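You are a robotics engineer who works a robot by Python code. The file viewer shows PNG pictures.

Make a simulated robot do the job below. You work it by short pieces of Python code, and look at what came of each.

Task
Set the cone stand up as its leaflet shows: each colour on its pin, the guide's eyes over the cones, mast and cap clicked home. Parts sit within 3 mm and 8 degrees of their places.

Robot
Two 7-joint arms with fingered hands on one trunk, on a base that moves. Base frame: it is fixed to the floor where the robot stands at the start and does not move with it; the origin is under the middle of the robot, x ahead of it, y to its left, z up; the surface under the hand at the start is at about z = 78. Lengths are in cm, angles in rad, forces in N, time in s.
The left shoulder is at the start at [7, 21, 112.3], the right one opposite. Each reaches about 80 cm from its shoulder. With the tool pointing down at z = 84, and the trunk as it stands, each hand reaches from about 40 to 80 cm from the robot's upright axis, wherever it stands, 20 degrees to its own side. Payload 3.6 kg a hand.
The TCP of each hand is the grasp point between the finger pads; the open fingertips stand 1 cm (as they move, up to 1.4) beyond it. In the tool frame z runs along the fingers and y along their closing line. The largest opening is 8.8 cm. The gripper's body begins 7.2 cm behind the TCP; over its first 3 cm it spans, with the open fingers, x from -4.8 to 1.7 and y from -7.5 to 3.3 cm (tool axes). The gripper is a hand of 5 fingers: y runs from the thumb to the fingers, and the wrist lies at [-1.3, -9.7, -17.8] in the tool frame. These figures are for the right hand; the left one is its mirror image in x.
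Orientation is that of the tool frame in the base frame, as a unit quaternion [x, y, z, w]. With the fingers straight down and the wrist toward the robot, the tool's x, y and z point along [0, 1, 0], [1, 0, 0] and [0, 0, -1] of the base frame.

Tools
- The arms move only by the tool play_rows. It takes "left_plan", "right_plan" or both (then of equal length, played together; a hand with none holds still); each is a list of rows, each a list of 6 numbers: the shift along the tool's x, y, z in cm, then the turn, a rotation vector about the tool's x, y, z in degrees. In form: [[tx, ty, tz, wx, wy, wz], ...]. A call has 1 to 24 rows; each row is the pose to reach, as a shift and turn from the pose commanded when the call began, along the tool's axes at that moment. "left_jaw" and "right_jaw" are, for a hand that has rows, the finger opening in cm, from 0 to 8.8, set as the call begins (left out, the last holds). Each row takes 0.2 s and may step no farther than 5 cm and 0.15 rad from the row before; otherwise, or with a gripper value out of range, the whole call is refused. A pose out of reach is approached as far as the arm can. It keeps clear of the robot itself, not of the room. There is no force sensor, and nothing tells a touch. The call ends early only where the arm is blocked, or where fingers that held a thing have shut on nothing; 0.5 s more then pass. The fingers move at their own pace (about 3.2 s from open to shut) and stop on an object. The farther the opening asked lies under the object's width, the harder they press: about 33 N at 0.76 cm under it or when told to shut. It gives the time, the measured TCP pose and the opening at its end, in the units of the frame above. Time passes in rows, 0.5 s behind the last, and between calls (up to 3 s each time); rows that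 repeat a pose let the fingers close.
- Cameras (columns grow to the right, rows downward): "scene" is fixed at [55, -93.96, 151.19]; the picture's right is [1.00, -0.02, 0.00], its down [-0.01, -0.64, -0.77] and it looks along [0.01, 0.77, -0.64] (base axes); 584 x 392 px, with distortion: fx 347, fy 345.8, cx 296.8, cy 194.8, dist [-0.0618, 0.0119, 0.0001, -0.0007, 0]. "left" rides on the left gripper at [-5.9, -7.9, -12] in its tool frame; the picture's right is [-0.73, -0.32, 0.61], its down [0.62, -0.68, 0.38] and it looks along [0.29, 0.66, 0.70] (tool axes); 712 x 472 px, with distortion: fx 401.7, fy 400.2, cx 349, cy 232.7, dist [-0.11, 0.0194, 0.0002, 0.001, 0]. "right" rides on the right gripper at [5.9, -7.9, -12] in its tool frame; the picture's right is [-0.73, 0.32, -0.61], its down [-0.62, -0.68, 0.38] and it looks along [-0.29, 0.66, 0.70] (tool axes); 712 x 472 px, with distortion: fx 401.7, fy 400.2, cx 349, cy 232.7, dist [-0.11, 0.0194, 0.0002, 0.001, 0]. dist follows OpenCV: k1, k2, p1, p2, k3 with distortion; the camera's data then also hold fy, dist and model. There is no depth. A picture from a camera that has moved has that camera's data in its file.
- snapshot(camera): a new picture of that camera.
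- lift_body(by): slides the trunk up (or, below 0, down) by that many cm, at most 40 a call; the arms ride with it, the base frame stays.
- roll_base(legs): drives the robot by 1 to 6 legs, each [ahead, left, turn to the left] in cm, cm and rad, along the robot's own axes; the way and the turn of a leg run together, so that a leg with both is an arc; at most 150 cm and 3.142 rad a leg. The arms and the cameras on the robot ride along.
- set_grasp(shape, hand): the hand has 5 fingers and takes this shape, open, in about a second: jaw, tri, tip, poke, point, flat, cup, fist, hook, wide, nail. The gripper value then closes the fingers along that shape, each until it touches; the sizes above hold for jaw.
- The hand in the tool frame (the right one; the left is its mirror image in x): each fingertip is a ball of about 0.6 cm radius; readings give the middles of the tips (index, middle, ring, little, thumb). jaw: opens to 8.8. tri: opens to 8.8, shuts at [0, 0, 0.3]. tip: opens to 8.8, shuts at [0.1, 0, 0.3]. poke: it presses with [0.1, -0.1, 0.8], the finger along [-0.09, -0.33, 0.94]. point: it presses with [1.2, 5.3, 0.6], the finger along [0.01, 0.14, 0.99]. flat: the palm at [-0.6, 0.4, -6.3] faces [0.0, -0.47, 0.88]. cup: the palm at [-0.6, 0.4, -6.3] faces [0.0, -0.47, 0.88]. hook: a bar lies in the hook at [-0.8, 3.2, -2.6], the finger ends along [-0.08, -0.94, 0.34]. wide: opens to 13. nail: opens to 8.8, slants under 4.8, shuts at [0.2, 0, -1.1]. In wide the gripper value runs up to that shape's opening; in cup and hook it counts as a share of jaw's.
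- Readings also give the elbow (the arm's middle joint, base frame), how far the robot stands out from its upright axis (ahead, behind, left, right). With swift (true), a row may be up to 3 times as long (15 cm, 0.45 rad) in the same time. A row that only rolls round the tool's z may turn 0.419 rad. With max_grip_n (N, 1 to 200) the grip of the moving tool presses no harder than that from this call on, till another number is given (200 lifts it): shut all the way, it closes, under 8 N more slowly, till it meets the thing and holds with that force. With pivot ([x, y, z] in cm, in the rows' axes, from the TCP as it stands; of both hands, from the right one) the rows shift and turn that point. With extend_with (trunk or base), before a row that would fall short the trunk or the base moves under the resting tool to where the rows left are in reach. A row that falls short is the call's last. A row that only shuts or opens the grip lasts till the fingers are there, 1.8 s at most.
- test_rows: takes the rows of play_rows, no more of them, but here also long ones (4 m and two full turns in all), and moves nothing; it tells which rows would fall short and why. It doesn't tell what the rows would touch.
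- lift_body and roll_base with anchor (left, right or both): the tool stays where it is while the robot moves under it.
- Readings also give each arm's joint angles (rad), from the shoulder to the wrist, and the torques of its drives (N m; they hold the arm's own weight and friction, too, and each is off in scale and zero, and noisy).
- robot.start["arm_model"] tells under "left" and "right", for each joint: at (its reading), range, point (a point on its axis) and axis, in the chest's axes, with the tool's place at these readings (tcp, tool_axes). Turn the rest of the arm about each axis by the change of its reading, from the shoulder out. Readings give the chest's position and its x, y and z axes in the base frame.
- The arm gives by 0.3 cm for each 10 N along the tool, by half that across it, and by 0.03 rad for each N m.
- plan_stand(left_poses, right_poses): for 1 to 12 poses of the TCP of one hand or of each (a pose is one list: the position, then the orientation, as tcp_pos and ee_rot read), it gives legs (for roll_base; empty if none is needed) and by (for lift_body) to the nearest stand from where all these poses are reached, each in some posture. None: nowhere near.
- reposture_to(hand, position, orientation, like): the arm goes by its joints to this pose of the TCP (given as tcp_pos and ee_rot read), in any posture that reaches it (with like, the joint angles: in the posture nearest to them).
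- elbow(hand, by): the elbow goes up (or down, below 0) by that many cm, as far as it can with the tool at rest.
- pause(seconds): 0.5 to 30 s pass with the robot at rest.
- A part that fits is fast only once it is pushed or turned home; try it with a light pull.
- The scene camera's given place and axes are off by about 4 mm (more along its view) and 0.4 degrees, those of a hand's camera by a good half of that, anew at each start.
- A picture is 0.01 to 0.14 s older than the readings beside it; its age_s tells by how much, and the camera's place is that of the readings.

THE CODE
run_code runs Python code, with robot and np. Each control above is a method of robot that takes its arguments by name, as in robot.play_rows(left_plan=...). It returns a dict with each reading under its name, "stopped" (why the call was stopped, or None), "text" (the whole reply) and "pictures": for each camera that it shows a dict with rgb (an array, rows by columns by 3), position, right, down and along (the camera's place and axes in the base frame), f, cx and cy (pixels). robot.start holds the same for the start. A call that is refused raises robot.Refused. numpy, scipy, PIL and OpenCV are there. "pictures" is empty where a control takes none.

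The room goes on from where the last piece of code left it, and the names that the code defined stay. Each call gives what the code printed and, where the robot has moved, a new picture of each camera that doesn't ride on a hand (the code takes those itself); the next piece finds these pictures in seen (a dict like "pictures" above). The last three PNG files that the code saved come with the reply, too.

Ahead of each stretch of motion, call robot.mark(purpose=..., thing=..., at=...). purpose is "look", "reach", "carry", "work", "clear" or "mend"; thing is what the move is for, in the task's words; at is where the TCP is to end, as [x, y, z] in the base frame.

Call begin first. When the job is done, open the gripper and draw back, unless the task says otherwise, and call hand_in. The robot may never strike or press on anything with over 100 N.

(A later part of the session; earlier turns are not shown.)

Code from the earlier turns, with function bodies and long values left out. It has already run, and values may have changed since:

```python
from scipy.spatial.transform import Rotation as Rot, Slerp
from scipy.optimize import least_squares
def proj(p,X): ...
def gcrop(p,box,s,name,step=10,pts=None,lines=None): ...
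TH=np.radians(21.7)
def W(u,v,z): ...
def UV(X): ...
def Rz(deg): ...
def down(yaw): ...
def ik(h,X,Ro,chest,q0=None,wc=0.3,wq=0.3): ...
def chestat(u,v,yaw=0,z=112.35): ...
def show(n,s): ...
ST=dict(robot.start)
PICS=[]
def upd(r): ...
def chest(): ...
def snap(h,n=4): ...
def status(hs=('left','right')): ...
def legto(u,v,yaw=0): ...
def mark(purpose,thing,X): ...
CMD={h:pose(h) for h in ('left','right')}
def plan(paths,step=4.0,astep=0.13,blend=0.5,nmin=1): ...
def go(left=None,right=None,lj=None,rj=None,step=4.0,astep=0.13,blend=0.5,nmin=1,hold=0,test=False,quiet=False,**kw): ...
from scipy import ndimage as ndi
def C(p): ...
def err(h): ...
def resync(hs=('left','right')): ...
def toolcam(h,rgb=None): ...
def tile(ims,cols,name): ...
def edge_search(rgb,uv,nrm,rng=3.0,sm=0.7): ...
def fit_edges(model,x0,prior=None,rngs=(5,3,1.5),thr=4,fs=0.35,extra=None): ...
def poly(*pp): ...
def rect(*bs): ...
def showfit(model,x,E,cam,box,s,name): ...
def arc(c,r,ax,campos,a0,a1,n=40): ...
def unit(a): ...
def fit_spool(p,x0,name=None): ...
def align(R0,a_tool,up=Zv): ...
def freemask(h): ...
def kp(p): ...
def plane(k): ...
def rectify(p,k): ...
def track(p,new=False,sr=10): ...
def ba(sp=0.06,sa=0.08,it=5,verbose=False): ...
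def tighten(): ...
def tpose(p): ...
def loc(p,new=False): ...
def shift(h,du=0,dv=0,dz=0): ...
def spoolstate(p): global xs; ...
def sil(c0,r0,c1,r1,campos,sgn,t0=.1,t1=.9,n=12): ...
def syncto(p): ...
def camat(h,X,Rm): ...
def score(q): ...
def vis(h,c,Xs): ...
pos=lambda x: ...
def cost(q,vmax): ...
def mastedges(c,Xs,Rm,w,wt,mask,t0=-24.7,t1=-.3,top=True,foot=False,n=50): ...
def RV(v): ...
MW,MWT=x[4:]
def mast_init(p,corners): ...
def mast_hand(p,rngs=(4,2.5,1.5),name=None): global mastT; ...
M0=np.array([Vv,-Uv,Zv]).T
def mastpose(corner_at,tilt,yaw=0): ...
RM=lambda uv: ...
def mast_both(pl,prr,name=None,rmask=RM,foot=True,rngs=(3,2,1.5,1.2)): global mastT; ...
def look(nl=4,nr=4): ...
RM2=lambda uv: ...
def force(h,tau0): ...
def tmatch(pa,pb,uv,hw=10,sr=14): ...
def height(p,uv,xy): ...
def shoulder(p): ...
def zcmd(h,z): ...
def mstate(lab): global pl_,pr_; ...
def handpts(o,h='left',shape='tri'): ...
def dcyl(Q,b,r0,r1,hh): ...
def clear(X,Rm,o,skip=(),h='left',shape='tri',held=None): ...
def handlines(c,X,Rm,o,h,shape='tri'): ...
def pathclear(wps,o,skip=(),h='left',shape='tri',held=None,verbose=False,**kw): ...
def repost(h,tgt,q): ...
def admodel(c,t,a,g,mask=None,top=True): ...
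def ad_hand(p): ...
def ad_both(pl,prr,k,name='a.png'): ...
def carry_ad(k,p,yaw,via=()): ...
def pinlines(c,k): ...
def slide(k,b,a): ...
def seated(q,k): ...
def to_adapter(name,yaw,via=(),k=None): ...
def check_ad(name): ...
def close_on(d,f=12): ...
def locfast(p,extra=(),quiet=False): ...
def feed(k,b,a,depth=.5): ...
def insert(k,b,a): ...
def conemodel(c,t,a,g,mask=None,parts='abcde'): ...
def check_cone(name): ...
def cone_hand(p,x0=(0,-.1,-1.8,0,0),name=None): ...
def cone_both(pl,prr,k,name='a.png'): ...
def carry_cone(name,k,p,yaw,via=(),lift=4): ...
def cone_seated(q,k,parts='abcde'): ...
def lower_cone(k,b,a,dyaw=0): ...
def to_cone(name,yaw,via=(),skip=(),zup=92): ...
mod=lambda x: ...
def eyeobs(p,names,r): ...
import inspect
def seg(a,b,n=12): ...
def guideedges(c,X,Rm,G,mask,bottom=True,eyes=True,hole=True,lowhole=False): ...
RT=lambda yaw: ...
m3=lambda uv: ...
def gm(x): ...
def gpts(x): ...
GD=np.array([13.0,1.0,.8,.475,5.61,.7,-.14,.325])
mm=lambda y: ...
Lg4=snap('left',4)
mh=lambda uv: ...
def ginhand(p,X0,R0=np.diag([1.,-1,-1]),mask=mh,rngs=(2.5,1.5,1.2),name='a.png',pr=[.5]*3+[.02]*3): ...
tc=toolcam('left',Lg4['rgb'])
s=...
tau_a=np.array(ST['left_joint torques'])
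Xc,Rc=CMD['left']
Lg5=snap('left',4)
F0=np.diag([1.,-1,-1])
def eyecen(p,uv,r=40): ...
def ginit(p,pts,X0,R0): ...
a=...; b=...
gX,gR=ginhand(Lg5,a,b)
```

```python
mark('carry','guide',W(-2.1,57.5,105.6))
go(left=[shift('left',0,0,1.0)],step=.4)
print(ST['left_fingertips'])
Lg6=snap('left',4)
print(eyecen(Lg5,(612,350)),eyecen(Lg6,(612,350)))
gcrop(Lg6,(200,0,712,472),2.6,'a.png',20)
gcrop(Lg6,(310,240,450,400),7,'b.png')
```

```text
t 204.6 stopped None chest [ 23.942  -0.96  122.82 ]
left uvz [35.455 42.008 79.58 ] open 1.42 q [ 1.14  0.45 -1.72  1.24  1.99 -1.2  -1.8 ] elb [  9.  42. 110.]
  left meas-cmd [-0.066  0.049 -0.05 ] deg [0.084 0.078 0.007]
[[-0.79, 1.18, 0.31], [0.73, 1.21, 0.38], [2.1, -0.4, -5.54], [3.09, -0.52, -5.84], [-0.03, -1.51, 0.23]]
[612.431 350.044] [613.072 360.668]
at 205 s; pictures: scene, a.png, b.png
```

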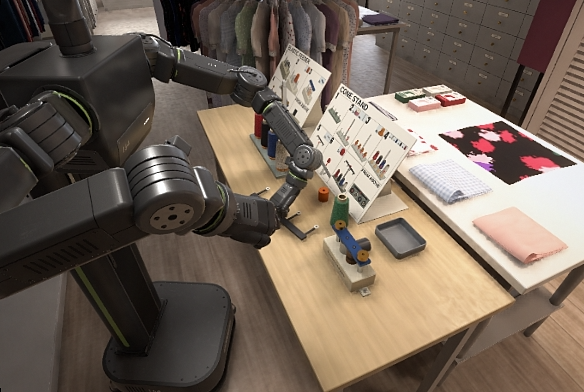

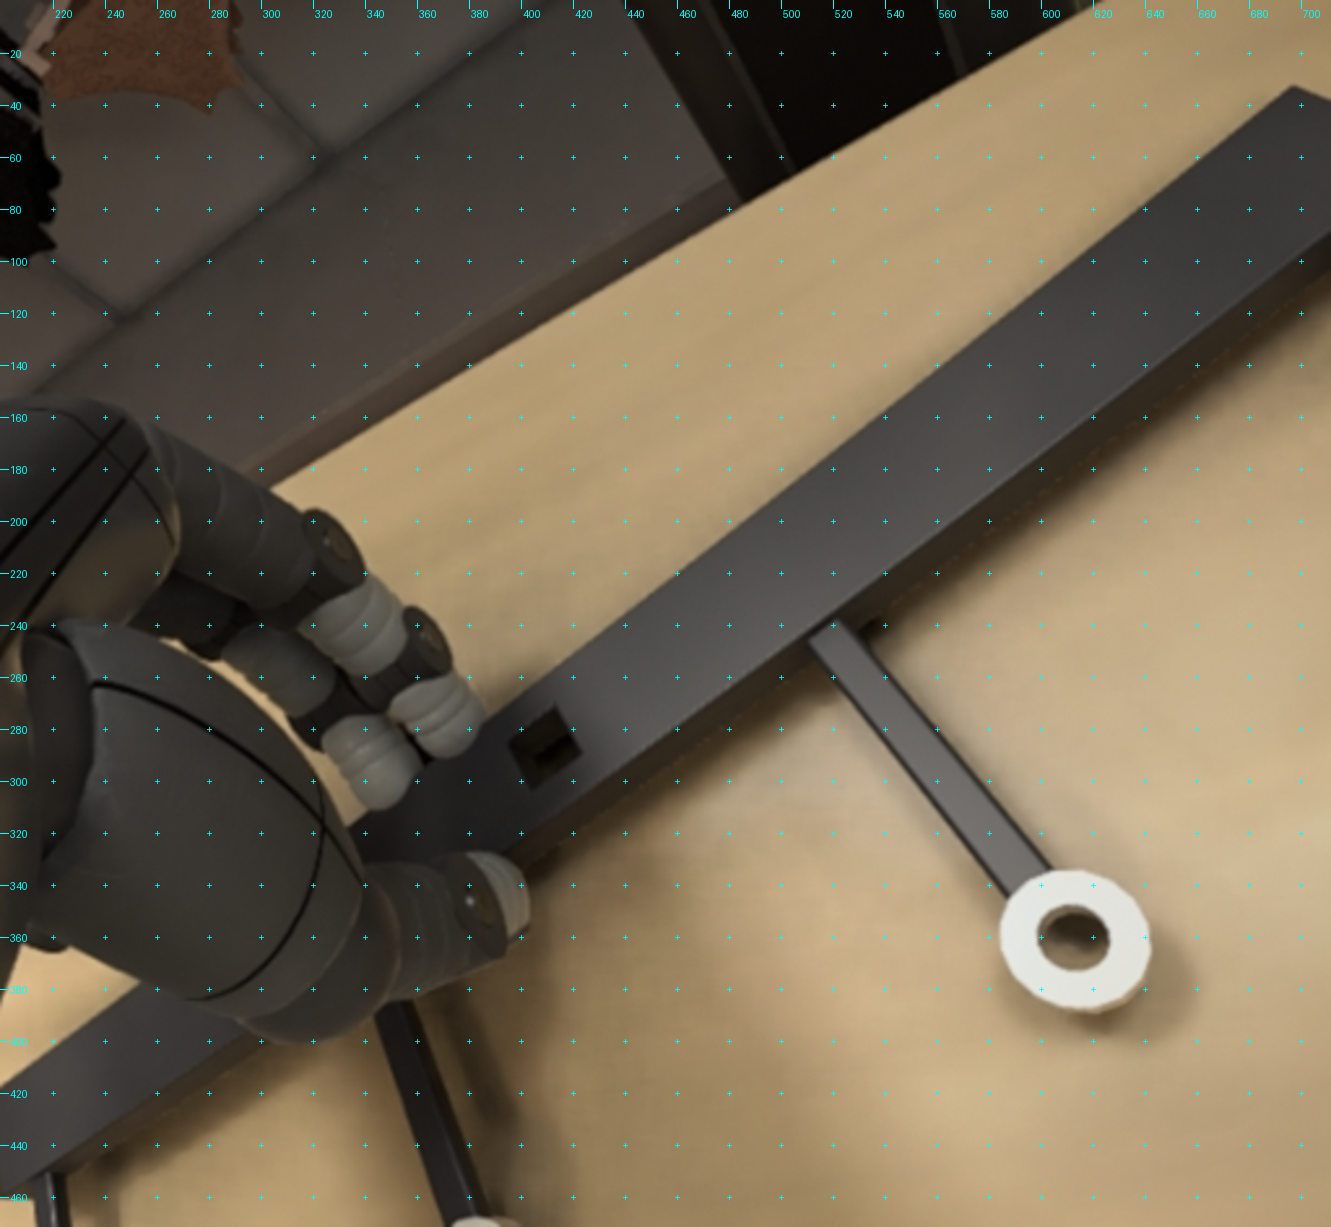

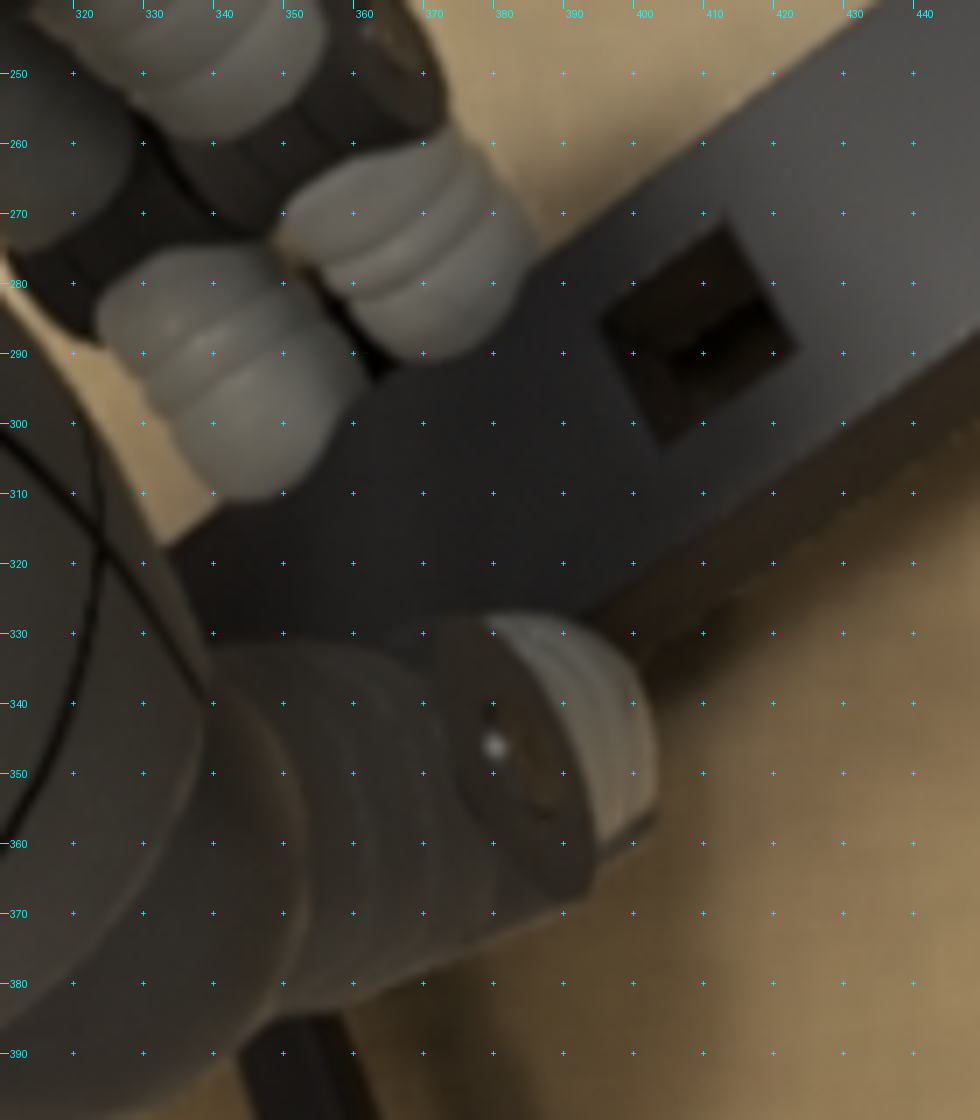

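```python
a,b=ginit(Lg6,[((0,0,0),(409,287)),((-4,5.61,-.14),eyecen(Lg6,(612,360))),((-13,-1,0),(696.5,32))],gX,F0)
gX,gR=ginhand(Lg6,a,b,name=None)
for p in PICS:
    if p['h']=='left' and 'tips' in p: print(p['id'],UV(p['tcp']).round(1),p['tips'][[0,1,4],1:].ravel())
```

```text
init [-1.941 -0.315  0.25  -0.004  0.019  0.003] 0.4787557887840082
hole in tool [-1.934 -0.331  0.203] rot deg [2.242 0.9   0.225] res 0.2251298089896676 [0.004 0.006 0.01  0.004 0.001 0.001]
0 [-28.8  48.6 111.3] [ 4.9   0.21  4.95  0.27 -5.    0.12]
2 [ 10.   28.5 115.8] [ 4.9   0.21  4.95  0.27 -5.    0.12]
4 [45.9 42.1 99. ] [ 4.9   0.21  4.95  0.27 -5.    0.12]
7 [45.9 42.1 99.1] [ 4.9   0.21  4.95  0.27 -5.    0.12]
9 [67.2 39.6 89. ] [ 2.28  0.32  2.43  0.36 -2.4   0.17]
11 [68.  40.1 79. ] [ 2.    0.34  2.01  0.32 -2.1   0.18]
12 [68.  40.1 79. ] [ 1.1   0.38  0.94  0.26 -0.98  0.17]
13 [ 51.9  43.2 109.7] [ 1.02  0.31  0.94  0.26 -1.06  0.15]
15 [-10.4  51.1 109.6] [ 0.77  0.29  0.85  0.28 -1.19  0.23]
18 [-10.4  51.1 109.6] [ 0.77  0.29  0.79  0.2  -1.2   0.26]
24 [-18.9  46.9 109.5] [ 0.93  0.31  0.79  0.2  -1.17  0.22]
28 [-18.9  46.9 109.4] [ 0.95  0.35  0.82  0.35 -1.17  0.22]
30 [  1.5  55.3 100.9] [ 0.95  0.35  0.87  0.26 -1.2   0.25]
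31 [ 2.1 54.4 99.8] [ 0.95  0.35  0.87  0.26 -1.2   0.25]
33 [-0.7 57.7 99.5] [ 0.89  0.38  0.91  0.33 -1.2   0.25]
35 [-0.7 57.8 97.1] [ 0.76  0.31  0.78  0.28 -1.22  0.23]
37 [-0.7 57.7 96.8] [ 0.92  0.35  0.91  0.34 -1.16  0.18]
39 [-0.6 57.8 97.6] [ 0.89  0.42  0.92  0.32 -1.08  0.17]
41 [-0.7 57.7 96.9] [ 0.89  0.42  0.92  0.32 -1.12  0.23]
43 [-0.6 57.8 96.2] [ 0.87  0.22  0.92  0.32 -1.09  0.25]
45 [-0.6 57.7 96.6] [ 0.94  0.28  0.92  0.32 -1.13  0.25]
47 [-0.6 57.8 96.6] [ 0.94  0.28  0.92  0.32 -1.13  0.25]
49 [-31.9  57.5  91.1] [ 4.91  0.18  4.92  0.42 -5.02  0.07]
51 [-31.6  56.   89.6] [ 4.91  0.18  4.96  0.41 -5.02  0.07]
53 [-31.7  58.6  80.9] [ 2.72  0.39  2.72  0.35 -2.77  0.25]
55 [-31.8  58.6  80.9] [ 1.44  0.36  1.6   0.4  -1.78  0.28]
56 [-11.9  51.8  91.3] [ 1.43  0.26  1.53  0.37 -1.78  0.28]
58 [-12.1  52.   90.4] [ 1.43  0.26  1.53  0.37 -1.78  0.28]
60 [-12.1  51.9  82.5] [ 1.27  0.26  1.6   0.33 -1.87  0.28]
62 [-27.9  41.8  81.1] [ 2.69  0.32  2.69  0.31 -2.86  0.33]
64 [-27.6  42.   81.1] [ 1.52  0.3   1.54  0.32 -1.71  0.17]
65 [-4.2 52.1 91.5] [ 1.52  0.3   1.64  0.35 -1.75  0.25]
67 [-4.3 52.1 90.5] [ 1.39  0.32  1.64  0.35 -1.72  0.29]
69 [-4.2 52.  82.7] [ 1.39  0.32  1.64  0.35 -1.72  0.29]
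71 [-4.2 52.  82.7] [ 1.39  0.32  1.64  0.35 -1.72  0.29]
73 [-41.9  54.9  81. ] [ 2.6   0.31  2.7   0.38 -2.72  0.33]
75 [-41.9  54.9  81. ] [ 1.54  0.3   1.57  0.29 -1.68  0.2 ]
76 [ 3.7 52.  91.5] [ 1.58  0.3   1.65  0.37 -1.68  0.31]
78 [ 3.7 52.  90.4] [ 1.58  0.3   1.65  0.37 -1.68  0.31]
80 [ 3.6 52.  82.5] [ 1.57  0.3   1.65  0.37 -1.7   0.22]
82 [-45.8  45.3  91.6] [ 2.6   0.34  2.75  0.37 -2.66  0.25]
84 [-45.7  45.1  80.9] [ 2.6   0.34  2.75  0.37 -2.66  0.25]
86 [-45.7  45.1  80.9] [ 1.46  0.3   1.57  0.38 -1.67  0.11]
87 [11.8 52.  91.5] [ 1.47  0.32  1.57  0.38 -1.69  0.2 ]
89 [12.2 51.9 90.4] [ 1.47  0.32  1.58  0.3  -1.7   0.25]
91 [11.9 52.1 82.6] [ 1.47  0.32  1.56  0.47 -1.7   0.25]
93 [-9.8 38.5 87.2] [ 3.57  0.25  3.67  0.42 -3.61  0.24]
95 [-9.6 38.5 87.2] [ 2.36  0.31  2.24  0.27 -2.55  0.18]
96 [-4.2 52.1 97.7] [ 2.2   0.25  2.2   0.26 -2.55  0.18]
98 [-3.9 52.2 89.2] [ 2.2   0.25  2.2   0.26 -2.55  0.18]
100 [-22.5  51.   87.1] [ 3.44  0.35  3.46  0.26 -3.61  0.29]
102 [-22.6  51.   87.1] [ 2.24  0.24  2.25  0.38 -2.6   0.25]
103 [-12.2  52.1  97.5] [ 2.24  0.24  2.25  0.38 -2.6   0.25]
105 [-12.2  52.1  89.2] [ 2.24  0.24  2.25  0.38 -2.6   0.25]
107 [-38.2  42.2  87.1] [ 3.47  0.37  3.49  0.25 -3.61  0.34]
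109 [-38.3  42.2  87.2] [ 2.19  0.36  2.16  0.34 -2.49  0.19]
110 [ 3.8 52.2 97.5] [ 2.16  0.24  2.2   0.36 -2.38  0.36]
112 [ 3.9 52.1 89.2] [ 2.16  0.24  2.2   0.36 -2.44  0.19]
114 [ 5.8 39.  87.2] [ 3.52  0.48  3.51  0.41 -3.66  0.3 ]
116 [ 5.7 39.  87.1] [ 2.06  0.32  2.11  0.26 -2.63  0.2 ]
117 [12.  52.3 97.4] [ 2.11  0.3   2.11  0.26 -2.63  0.2 ]
119 [12.1 52.3 89.2] [ 2.11  0.3   2.11  0.26 -2.59  0.21]
121 [12.1 52.2 95.4] [ 3.43  0.31  3.29  0.39 -3.38  0.25]
123 [31.7 47.6 95.6] [ 3.43  0.31  3.29  0.39 -3.38  0.25]
124 [35.5 41.8 86. ] [ 2.33  0.24  2.3   0.28 -2.31  0.21]
125 [35.5 41.8 86. ] [ 2.33  0.24  2.3   0.28 -2.31  0.21]
126 [35.5 41.9 78.9] [ 2.33  0.24  2.3   0.28 -2.4   0.22]
127 [35.6 41.9 78.9] [ 1.36  0.26  1.21  0.38 -1.51  0.23]
128 [35.5 42.  79.6] [ 1.18  0.31  1.21  0.38 -1.51  0.23]
at 205 s; pictures: none, as the robot has not moved
```

```python
cp,cR=chest(); hd=np.degrees(np.arctan2(cR[1,0],cR[0,0])-TH); print(hd,UV(cp))
tp,tR=chestat(-8,2,0,cp[2])
fin=W(-2.2,54.5,111.5); Xe=cp+Rz(hd)@(fin-tp); print(UV(Xe))
Xc=CMD['left'][0]; u0,v0,_=UV(Xc)
wps=[(W(u0,v0,93),down(-160)),(W(42,43.5,104),down(-95)),(Xe,down(hd))]
held=np.array([[*(gX+gR@np.array([a,b,-.4])),1.1] for a in np.linspace(-12,12,13) for b in (0,5.6)])
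pathclear(wps,2,(),'left',held=held,verbose=True)
go(left=wps,step=3.5,astep=.12,test=True)
pl=plan({'left':wps},3.5,.12,.5)['left']; q=np.array(ST['left_joint angles'])
for X,Rm in pl[::3]+[pl[-1]]:
    s=ik('left',X,Rm,chest(),q); q=s['q']; Q=UV(X+held[:,:3]@Rm.T)
    dg=np.min(np.hypot(np.maximum(np.hypot(Q[:,0]-43.8,Q[:,1]-57.7)-2.8,0),np.maximum(Q[:,2]-89,0)))
    show(str(UV(X).round(1))+' g%.1f'%dg,s)
```

```text
-25.128368558854966 [ 23.942  -0.96  122.82 ]
[ 51.487  44.108 111.5  ]
[(3.4, 'green'), (3.6, 'green'), (3.7, 'green'), (3.9, 'green'), (4.1, 'green'), (4.6, 'green'), (5.2, 'green'), (5.5, 'green'), (5.9, 'green'), (6.5, 'green'), (7.2, 'green'), (8.0, 'green'), (8.8, 'green'), (9.6, 'green'), (10.3, 'green'), (11.0, 'green'), (11.7, 'green'), (12.4, 'green'), (13.1, 'green'), (13.8, 'green'), (14.4, 'green'), (14.9, 'green'), (15.4, 'green'), (16.0, 'green'), (16.5, 'green'), (17.1, 'green'), (16.8, 'other'), (15.4, 'other'), (14.1, 'other'), (13.0, 'other'), (12.2, 'other'), (11.7, 'other'), (10.5, 'other'), (9.4, 'other'), (9.2, 'other')]
clearance (3.4, 'green', [35.5, 42.0, 79.6])
26 rows: every row is in reach
left fingertips at the last pose, as now bent (base frame): [[61.2, -32.4, 111.2], [61.3, -30.9, 111.2], [59.8, -29.4, 117.0], [59.7, -28.4, 117.4], [58.5, -31.4, 111.3]]
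[35.5 42.  81.1] g4.3 q [ 1.21  0.46 -1.79  1.27  2.06 -1.17 -1.8 ] err 0.00 0.0 marg 0.24 elb [  9.  43. 112.] wr [34. 52. 99.]
[35.5 42.  90.7] g4.3 q [ 1.43  0.56 -1.83  1.51  2.16 -1.19 -1.63] err 0.00 0.0 marg 0.23 elb [  7.  45. 118.] wr [ 33.  52. 108.]
[37.  42.3 95.6] g6.8 q [ 1.48  0.64 -1.74  1.63  2.12 -1.1  -1.3 ] err 0.00 0.0 marg 0.31 elb [  5.  45. 120.] wr [ 32.  51. 113.]
[39.1 42.8 99. ] g10.1 q [ 1.47  0.69 -1.63  1.74  1.94 -0.98 -0.84] err 0.00 0.0 marg 0.43 elb [  3.  44. 120.] wr [ 32.  49. 117.]
[ 41.   43.3 102.4] g13.1 q [ 1.55  0.7  -1.63  1.84  1.73 -0.88 -0.32] err 0.00 0.0 marg 0.54 elb [  3.  44. 122.] wr [ 32.  47. 120.]
[ 43.4  43.6 105.1] g15.8 q [ 1.65  0.65 -1.67  1.9   1.45 -0.87  0.27] err 0.00 0.0 marg 0.54 elb [  4.  45. 125.] wr [ 34.  44. 123.]
[ 46.1  43.8 107.2] g18.0 q [ 1.7   0.54 -1.65  1.91  1.22 -1.03  0.8 ] err 0.00 0.0 marg 0.38 elb [  8.  45. 126.] wr [ 37.  41. 125.]
[ 48.8  43.9 109.4] g20.5 q [ 1.94  0.35 -1.85  1.83  1.24 -1.08  1.28] err 0.00 0.0 marg 0.33 elb [ 13.  43. 133.] wr [ 41.  38. 127.]
[ 51.2  44.1 111.3] g22.9 q [ 2.11  0.14 -1.99  1.69  1.4  -1.13  1.58] err 0.00 0.0 marg 0.28 elb [ 18.  39. 138.] wr [ 46.  36. 129.]
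[ 51.5  44.1 111.5] g23.1 q [ 2.14  0.11 -2.02  1.67  1.44 -1.12  1.6 ] err 0.00 0.0 marg 0.29 elb [ 19.  38. 138.] wr [ 46.  36. 129.]
at 205 s; pictures: scene
```

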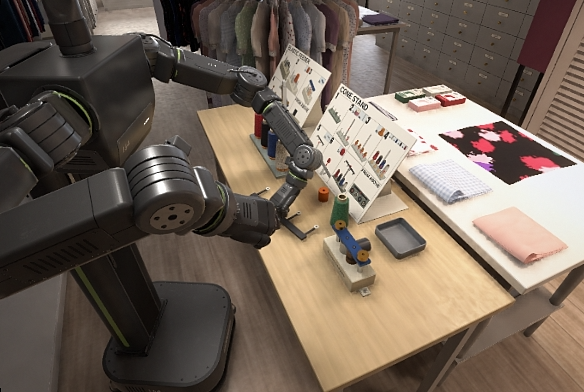

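```python
print(len(plan({'left':wps},4,.135,.5)['left']))
go(left=wps,step=4,astep=.135)
print(ST['left_fingertips'])
Lg7=snap('left',4)
print(eyecen(Lg6,(612,350)),eyecen(Lg7,(612,350)))
gX,gR=ginhand(Lg7,gX,gR,rngs=(3,2,1.2))
```

```text
23
t 209.7 stopped None chest [ 24.086  -0.975 122.87 ]
left uvz [ 51.434  44.108 111.46 ] open 1.42 q [ 2.04  0.16 -1.9   1.68  1.35 -1.24  1.59] elb [ 18.  40. 136.]
  left meas-cmd [-0.053  0.    -0.04 ] deg [0.107 0.042 0.026]
[[-0.79, 1.18, 0.31], [0.73, 1.21, 0.38], [2.24, -0.4, -5.53], [3.09, -0.52, -5.84], [-0.12, -1.44, 0.18]]
[613.072 360.668] [615.782 352.167]
hole in tool [-1.963 -0.295  0.214] rot deg [2.377 1.11  0.033] res 0.326378272452148 [0.007 0.012 0.02  0.007 0.002 0.002]
at 210 s; pictures: scene, a.png
```

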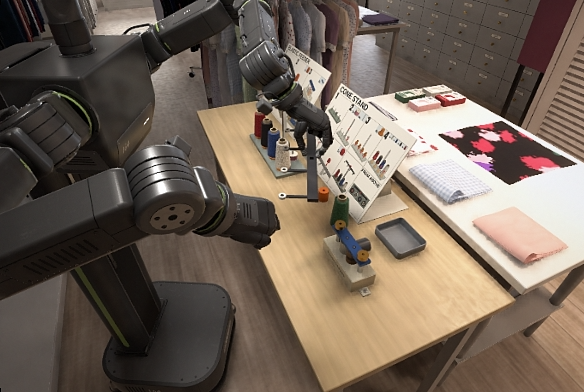

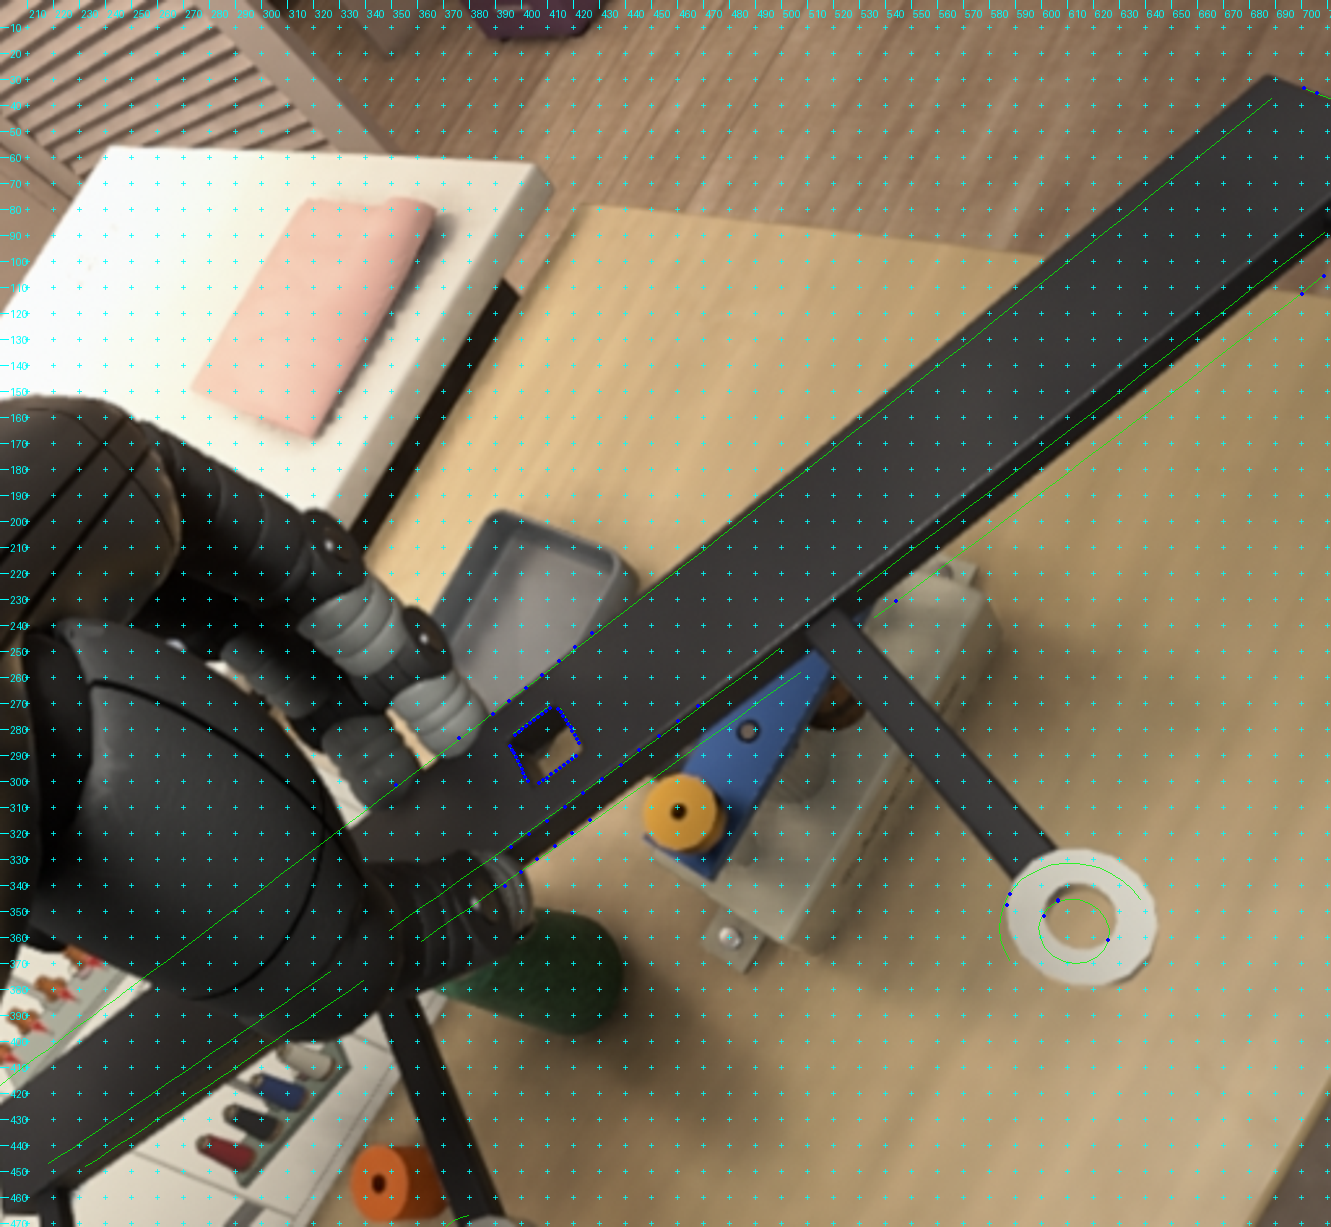

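```python
def gtrack(p,X0,R0,name='a.png'):
    tc=toolcam('left',p['rgb']); ec=eyecen(p,proj(tc,X0+R0@np.array([-4,5.61,-.14]))[0])
    def mm(y):
        X=y[:3]; Rm=RV(y[3:6])@R0; Wd=lambda P:X+P@Rm.T
        return [(tc,Wd(seg((-12.7,-1,0),(12.7,-1,0),80)),mh),(tc,Wd(seg((-13,-.8,0),(-13,.2,0),8)),mh)]+[(tc,Wd(seg((a,1,-.8),(b,1,-.8),22)),mh) for a,b in [(-11.4,-4.6),(-3.4,3.4),(4.6,11.4)]]
    ex=lambda y:(proj(tc,y[:3]+RV(y[3:6])@R0@np.array([-4,5.61,-.2]))[0]-ec)*2
    s=least_squares(lambda y:np.r_[ex(y),(y[:3]-X0)/.05,y[3:]/.02],np.r_[X0,0,0,0])
    y,E,res,sd=fit_edges(mm,s.x,prior=[.05]*3+[.02]*3,rngs=(9,5,3),thr=8,extra=ex)
    return ginhand(p,y[:3],RV(y[3:6])@R0,rngs=(3,2,1.2),name=name)
gX,gR=gtrack(Lg7,gX,gR)
```

```text
hole in tool [-2.08  -0.032  0.654] rot deg [-0.761  0.068 -0.855] res 0.16430036052846486 [0.005 0.008 0.014 0.003 0.001 0.001]
at 210 s; pictures: a.png
```

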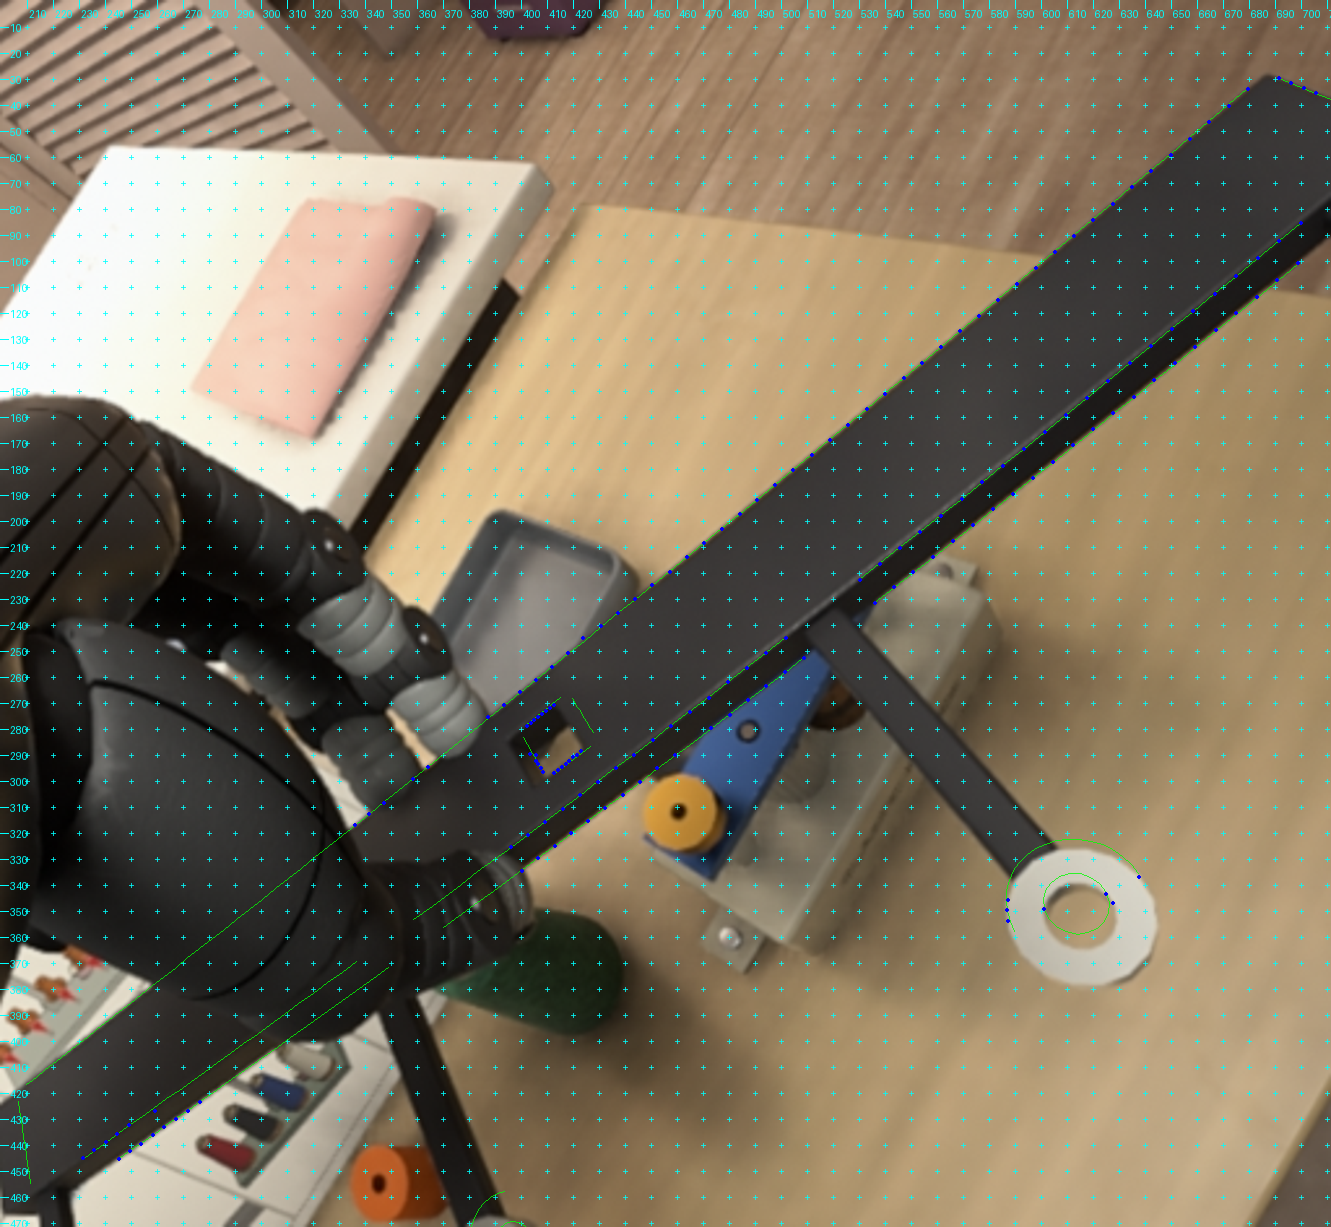

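```python
def linefit(rgb,a,b,rng,n=20):
    uv=np.linspace(a,b,n); t=unit(b-a); nn=np.tile([-t[1],t[0]],(n,1))
    for r in (rng,2):
        e,w=edge_search(rgb,uv,nn,r); ok=w>.4*np.median(w); s=(e-a)@t; d=(e-a)@nn[0]
        k=least_squares(lambda k:(k[0]+k[1]*s-d)[ok],[np.median(d[ok]),0],loss='soft_l1',f_scale=.3).x
        uv=a+np.outer(s,t)+np.outer(k[0]+k[1]*s,nn[0])
    return np.cross(np.r_[uv[0],1],np.r_[uv[-1],1])
def gtrack(p,X0,R0,name='a.png',hp=None):
    tc=toolcam('left',p['rgb']); P=lambda *a:proj(tc,X0+R0@np.array(a))[0]; ec=eyecen(p,P(-4,5.61,-.14))
    c=np.cross(linefit(p['rgb'],P(-12.2,-1,0),P(-9,-1,0),12),linefit(p['rgb'],P(-13,-.8,0),P(-13,-.3,0),7)); c=c[:2]/c[2]; print('corner',c,'eye',ec)
    a,b=ginit(p,[((0,0,0),P(0,0,0) if hp is None else hp),((-4,5.61,-.3),ec),((-13,-1,0),c)],X0,R0)
    return ginhand(p,a,b,rngs=(2.5,2,1.2),name=name)
gX,gR=gtrack(Lg7,np.array([-1.96,-.3,.2]),RV(np.radians([2,.5,-1.]))@F0)
```

```text
corner [686.791  27.718] eye [615.782 352.167]
init [-1.97  -0.314  0.176  0.01   0.011 -0.009] 0.2684691085949632
hole in tool [-1.964 -0.293  0.214] rot deg [ 1.524  1.063 -1.391] res 0.23611713145155921 [0.003 0.005 0.008 0.003 0.001 0.   ]
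at 210 s; pictures: a.png
```

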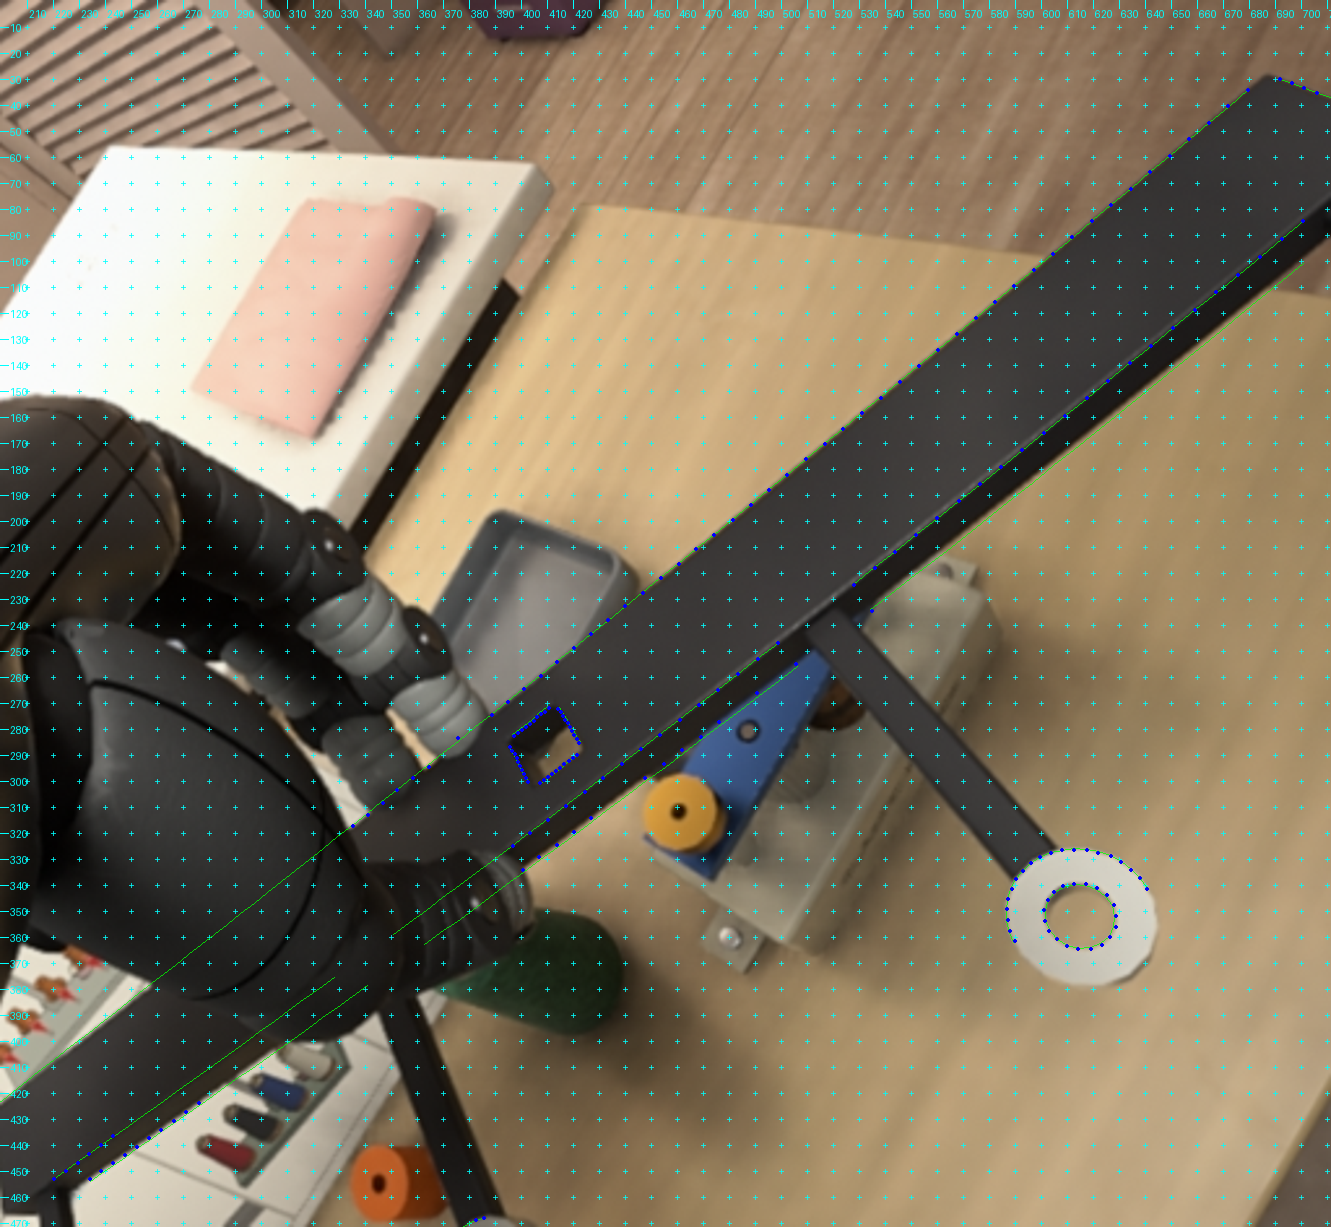

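```python
leg=legto(-8,2,0); print(leg)
r=upd(robot.roll_base(legs=[leg])); status(); resync()
La,Ra=look()
print(ST['left_fingertips'])
gX,gR=gtrack(La,gX,gR,name=None)
gcrop(La,(0,0,712,472),2.2,'a.png',50); gcrop(Ra,(0,0,712,472),2.2,'b.png',50)
```

```text
[-4.1089796739347415, 32.22285661853216, 0.43857276700664166]
t 212.7 stopped None chest [ -8.186   2.149 122.86 ]
left uvz [ -2.739  54.538 111.51 ] open 1.42 q [ 2.04  0.16 -1.9   1.67  1.35 -1.24  1.58] elb [-31.  37. 136.]
right uvz [ 22.832  44.932 113.7  ] open 1.56 q [ 2.    1.56 -1.78  1.99 -1.19  1.13 -2.78] elb [ 43.  12. 124.]
left n 35 [-0.078  0.049  0.029  0.006 -0.018  0.   ] res 0.10
right n 39 [-0.132  0.015  0.013 -0.001  0.016 -0.065] res 0.06
[[-0.79, 1.18, 0.31], [0.73, 1.21, 0.38], [2.24, -0.4, -5.53], [3.09, -0.52, -5.84], [-0.12, -1.44, 0.18]]
corner [686.736  28.107] eye [615.721 352.222]
init [-1.972 -0.303  0.196  0.012  0.002 -0.002] 0.28823025190066703
hole in tool [-1.971 -0.273  0.245] rot deg [ 1.194  1.066 -1.389] res 0.22976869221925672 [0.003 0.006 0.01  0.003 0.001 0.   ]
at 213 s; pictures: scene, a.png, b.png
```

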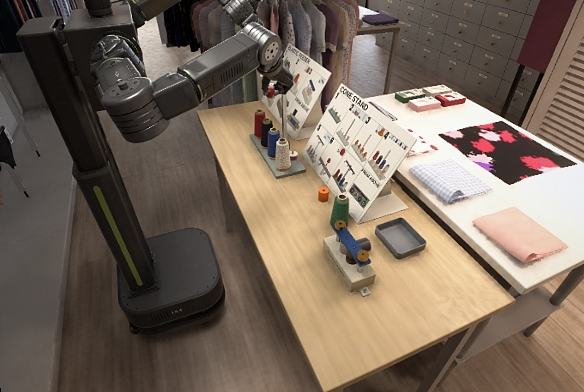

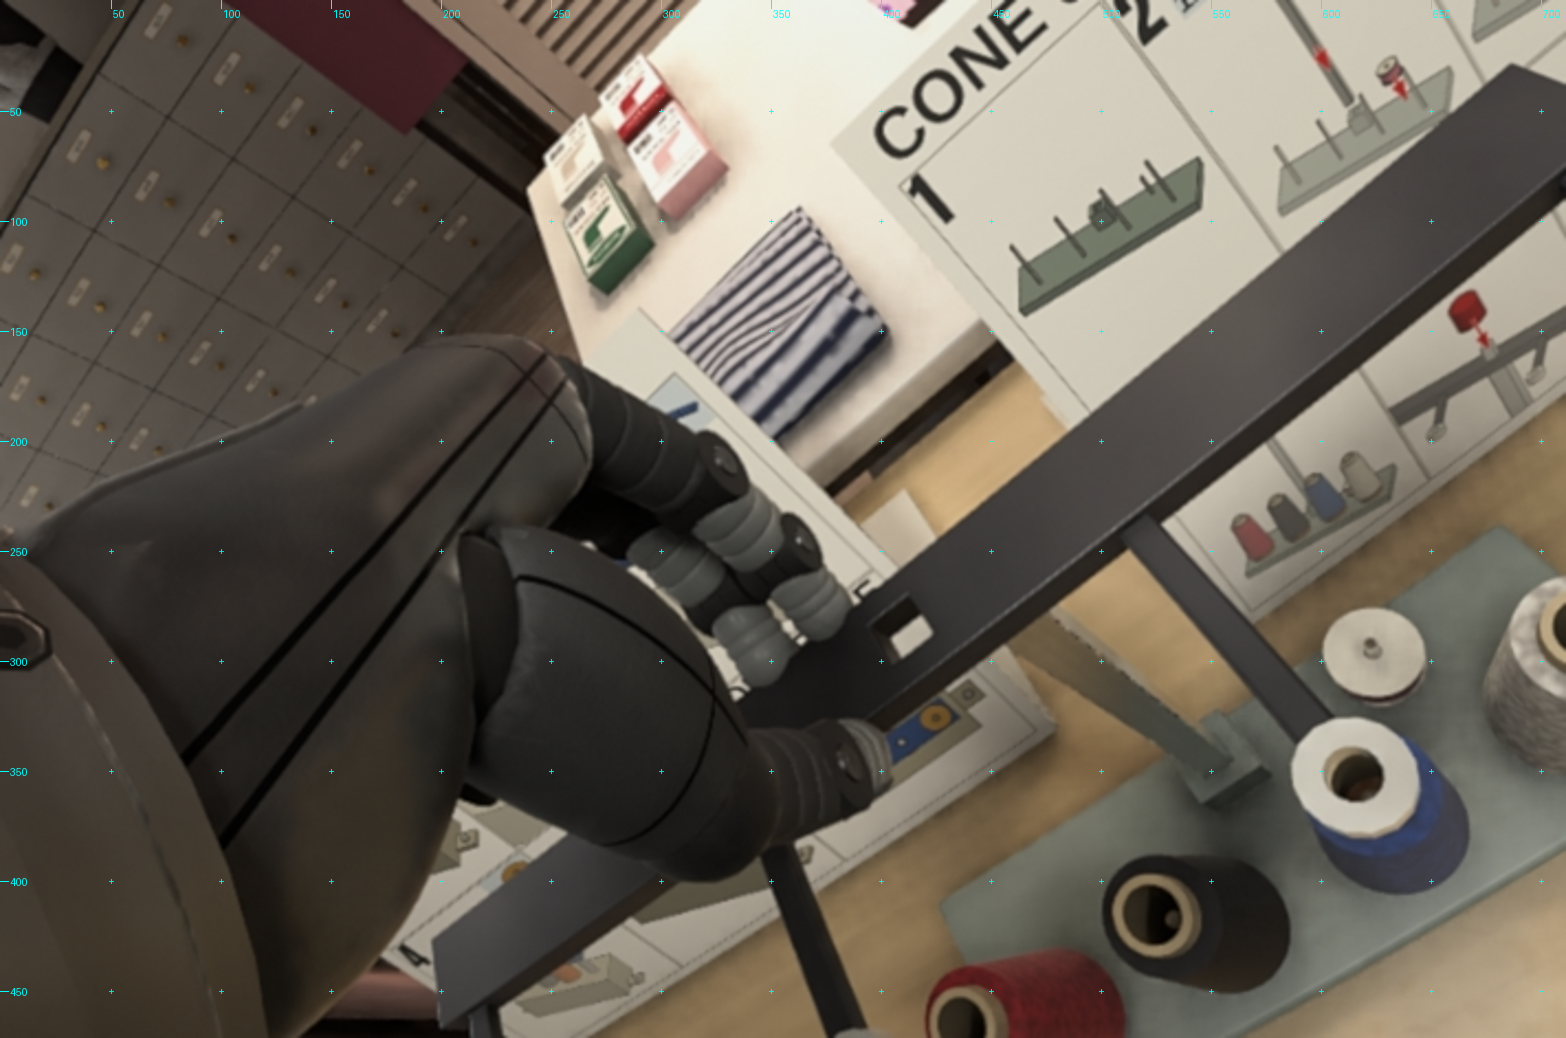

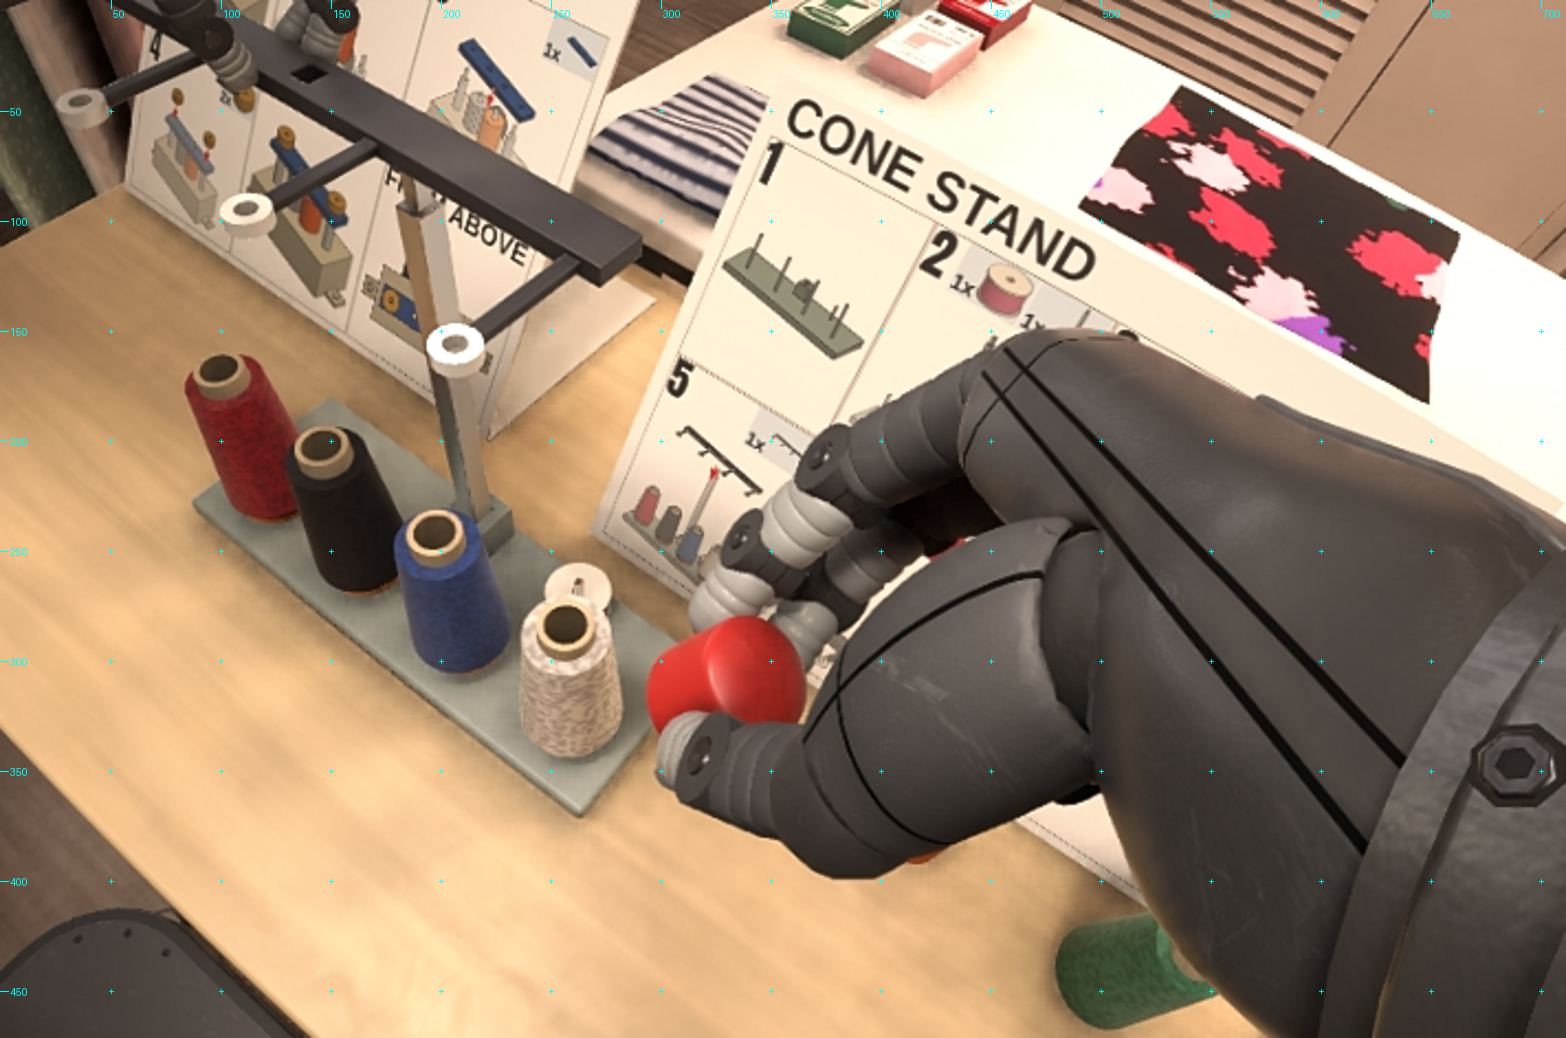

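```python
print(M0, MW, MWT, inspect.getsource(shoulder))
Xt,Rt=tpose(La); XG=Xt+Rt@gX; RG=Rt@gR
def gdesc(X,Rm): print('hole',UV(X),'tilt/yaw deg',UV(Rot.from_matrix(Rm@RT(180).T).as_rotvec(degrees=True)))
gdesc(XG,RG)
cl,cr=C(La),C(Ra)
mr=lambda uv:~poly([(70,0),(165,0),(165,28),(148,32),(125,22),(118,42),(100,45),(85,25)])(uv)
def gm2(x):
    X=XG+W(*x[:3]); Rm=RV(W(*x[3:6]))@RG
    return guideedges(cl,X,Rm,x[6:14],mh)+guideedges(cr,X,Rm,x[6:14],mr)
x,E,res,sd=fit_edges(gm2,np.r_[np.zeros(6),GD],prior=[.2]*3+[.03]*3+[.05,.05,.1,.05,.05,.05,.1,.05],rngs=(2.5,2,1.2),thr=4)
print(x,res,sd); gdesc(XG+W(*x[:3]),RV(W(*x[3:6]))@RG)
showfit(gm2,x,E,cr,(10,0,310,190),6,'a.png'); showfit(gm2,x,E,cl,(350,200,660,400),6,'b.png')
```

```text
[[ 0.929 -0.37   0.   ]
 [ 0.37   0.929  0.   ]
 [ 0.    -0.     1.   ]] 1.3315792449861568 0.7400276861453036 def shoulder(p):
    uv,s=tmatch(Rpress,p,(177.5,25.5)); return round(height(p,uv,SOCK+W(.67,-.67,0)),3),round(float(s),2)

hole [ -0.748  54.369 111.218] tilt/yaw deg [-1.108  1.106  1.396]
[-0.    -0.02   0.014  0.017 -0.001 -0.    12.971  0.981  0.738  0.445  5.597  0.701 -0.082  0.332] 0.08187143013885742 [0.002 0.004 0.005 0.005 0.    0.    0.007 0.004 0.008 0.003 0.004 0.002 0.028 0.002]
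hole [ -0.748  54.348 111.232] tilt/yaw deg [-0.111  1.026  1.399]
at 213 s; pictures: a.png, b.png
```

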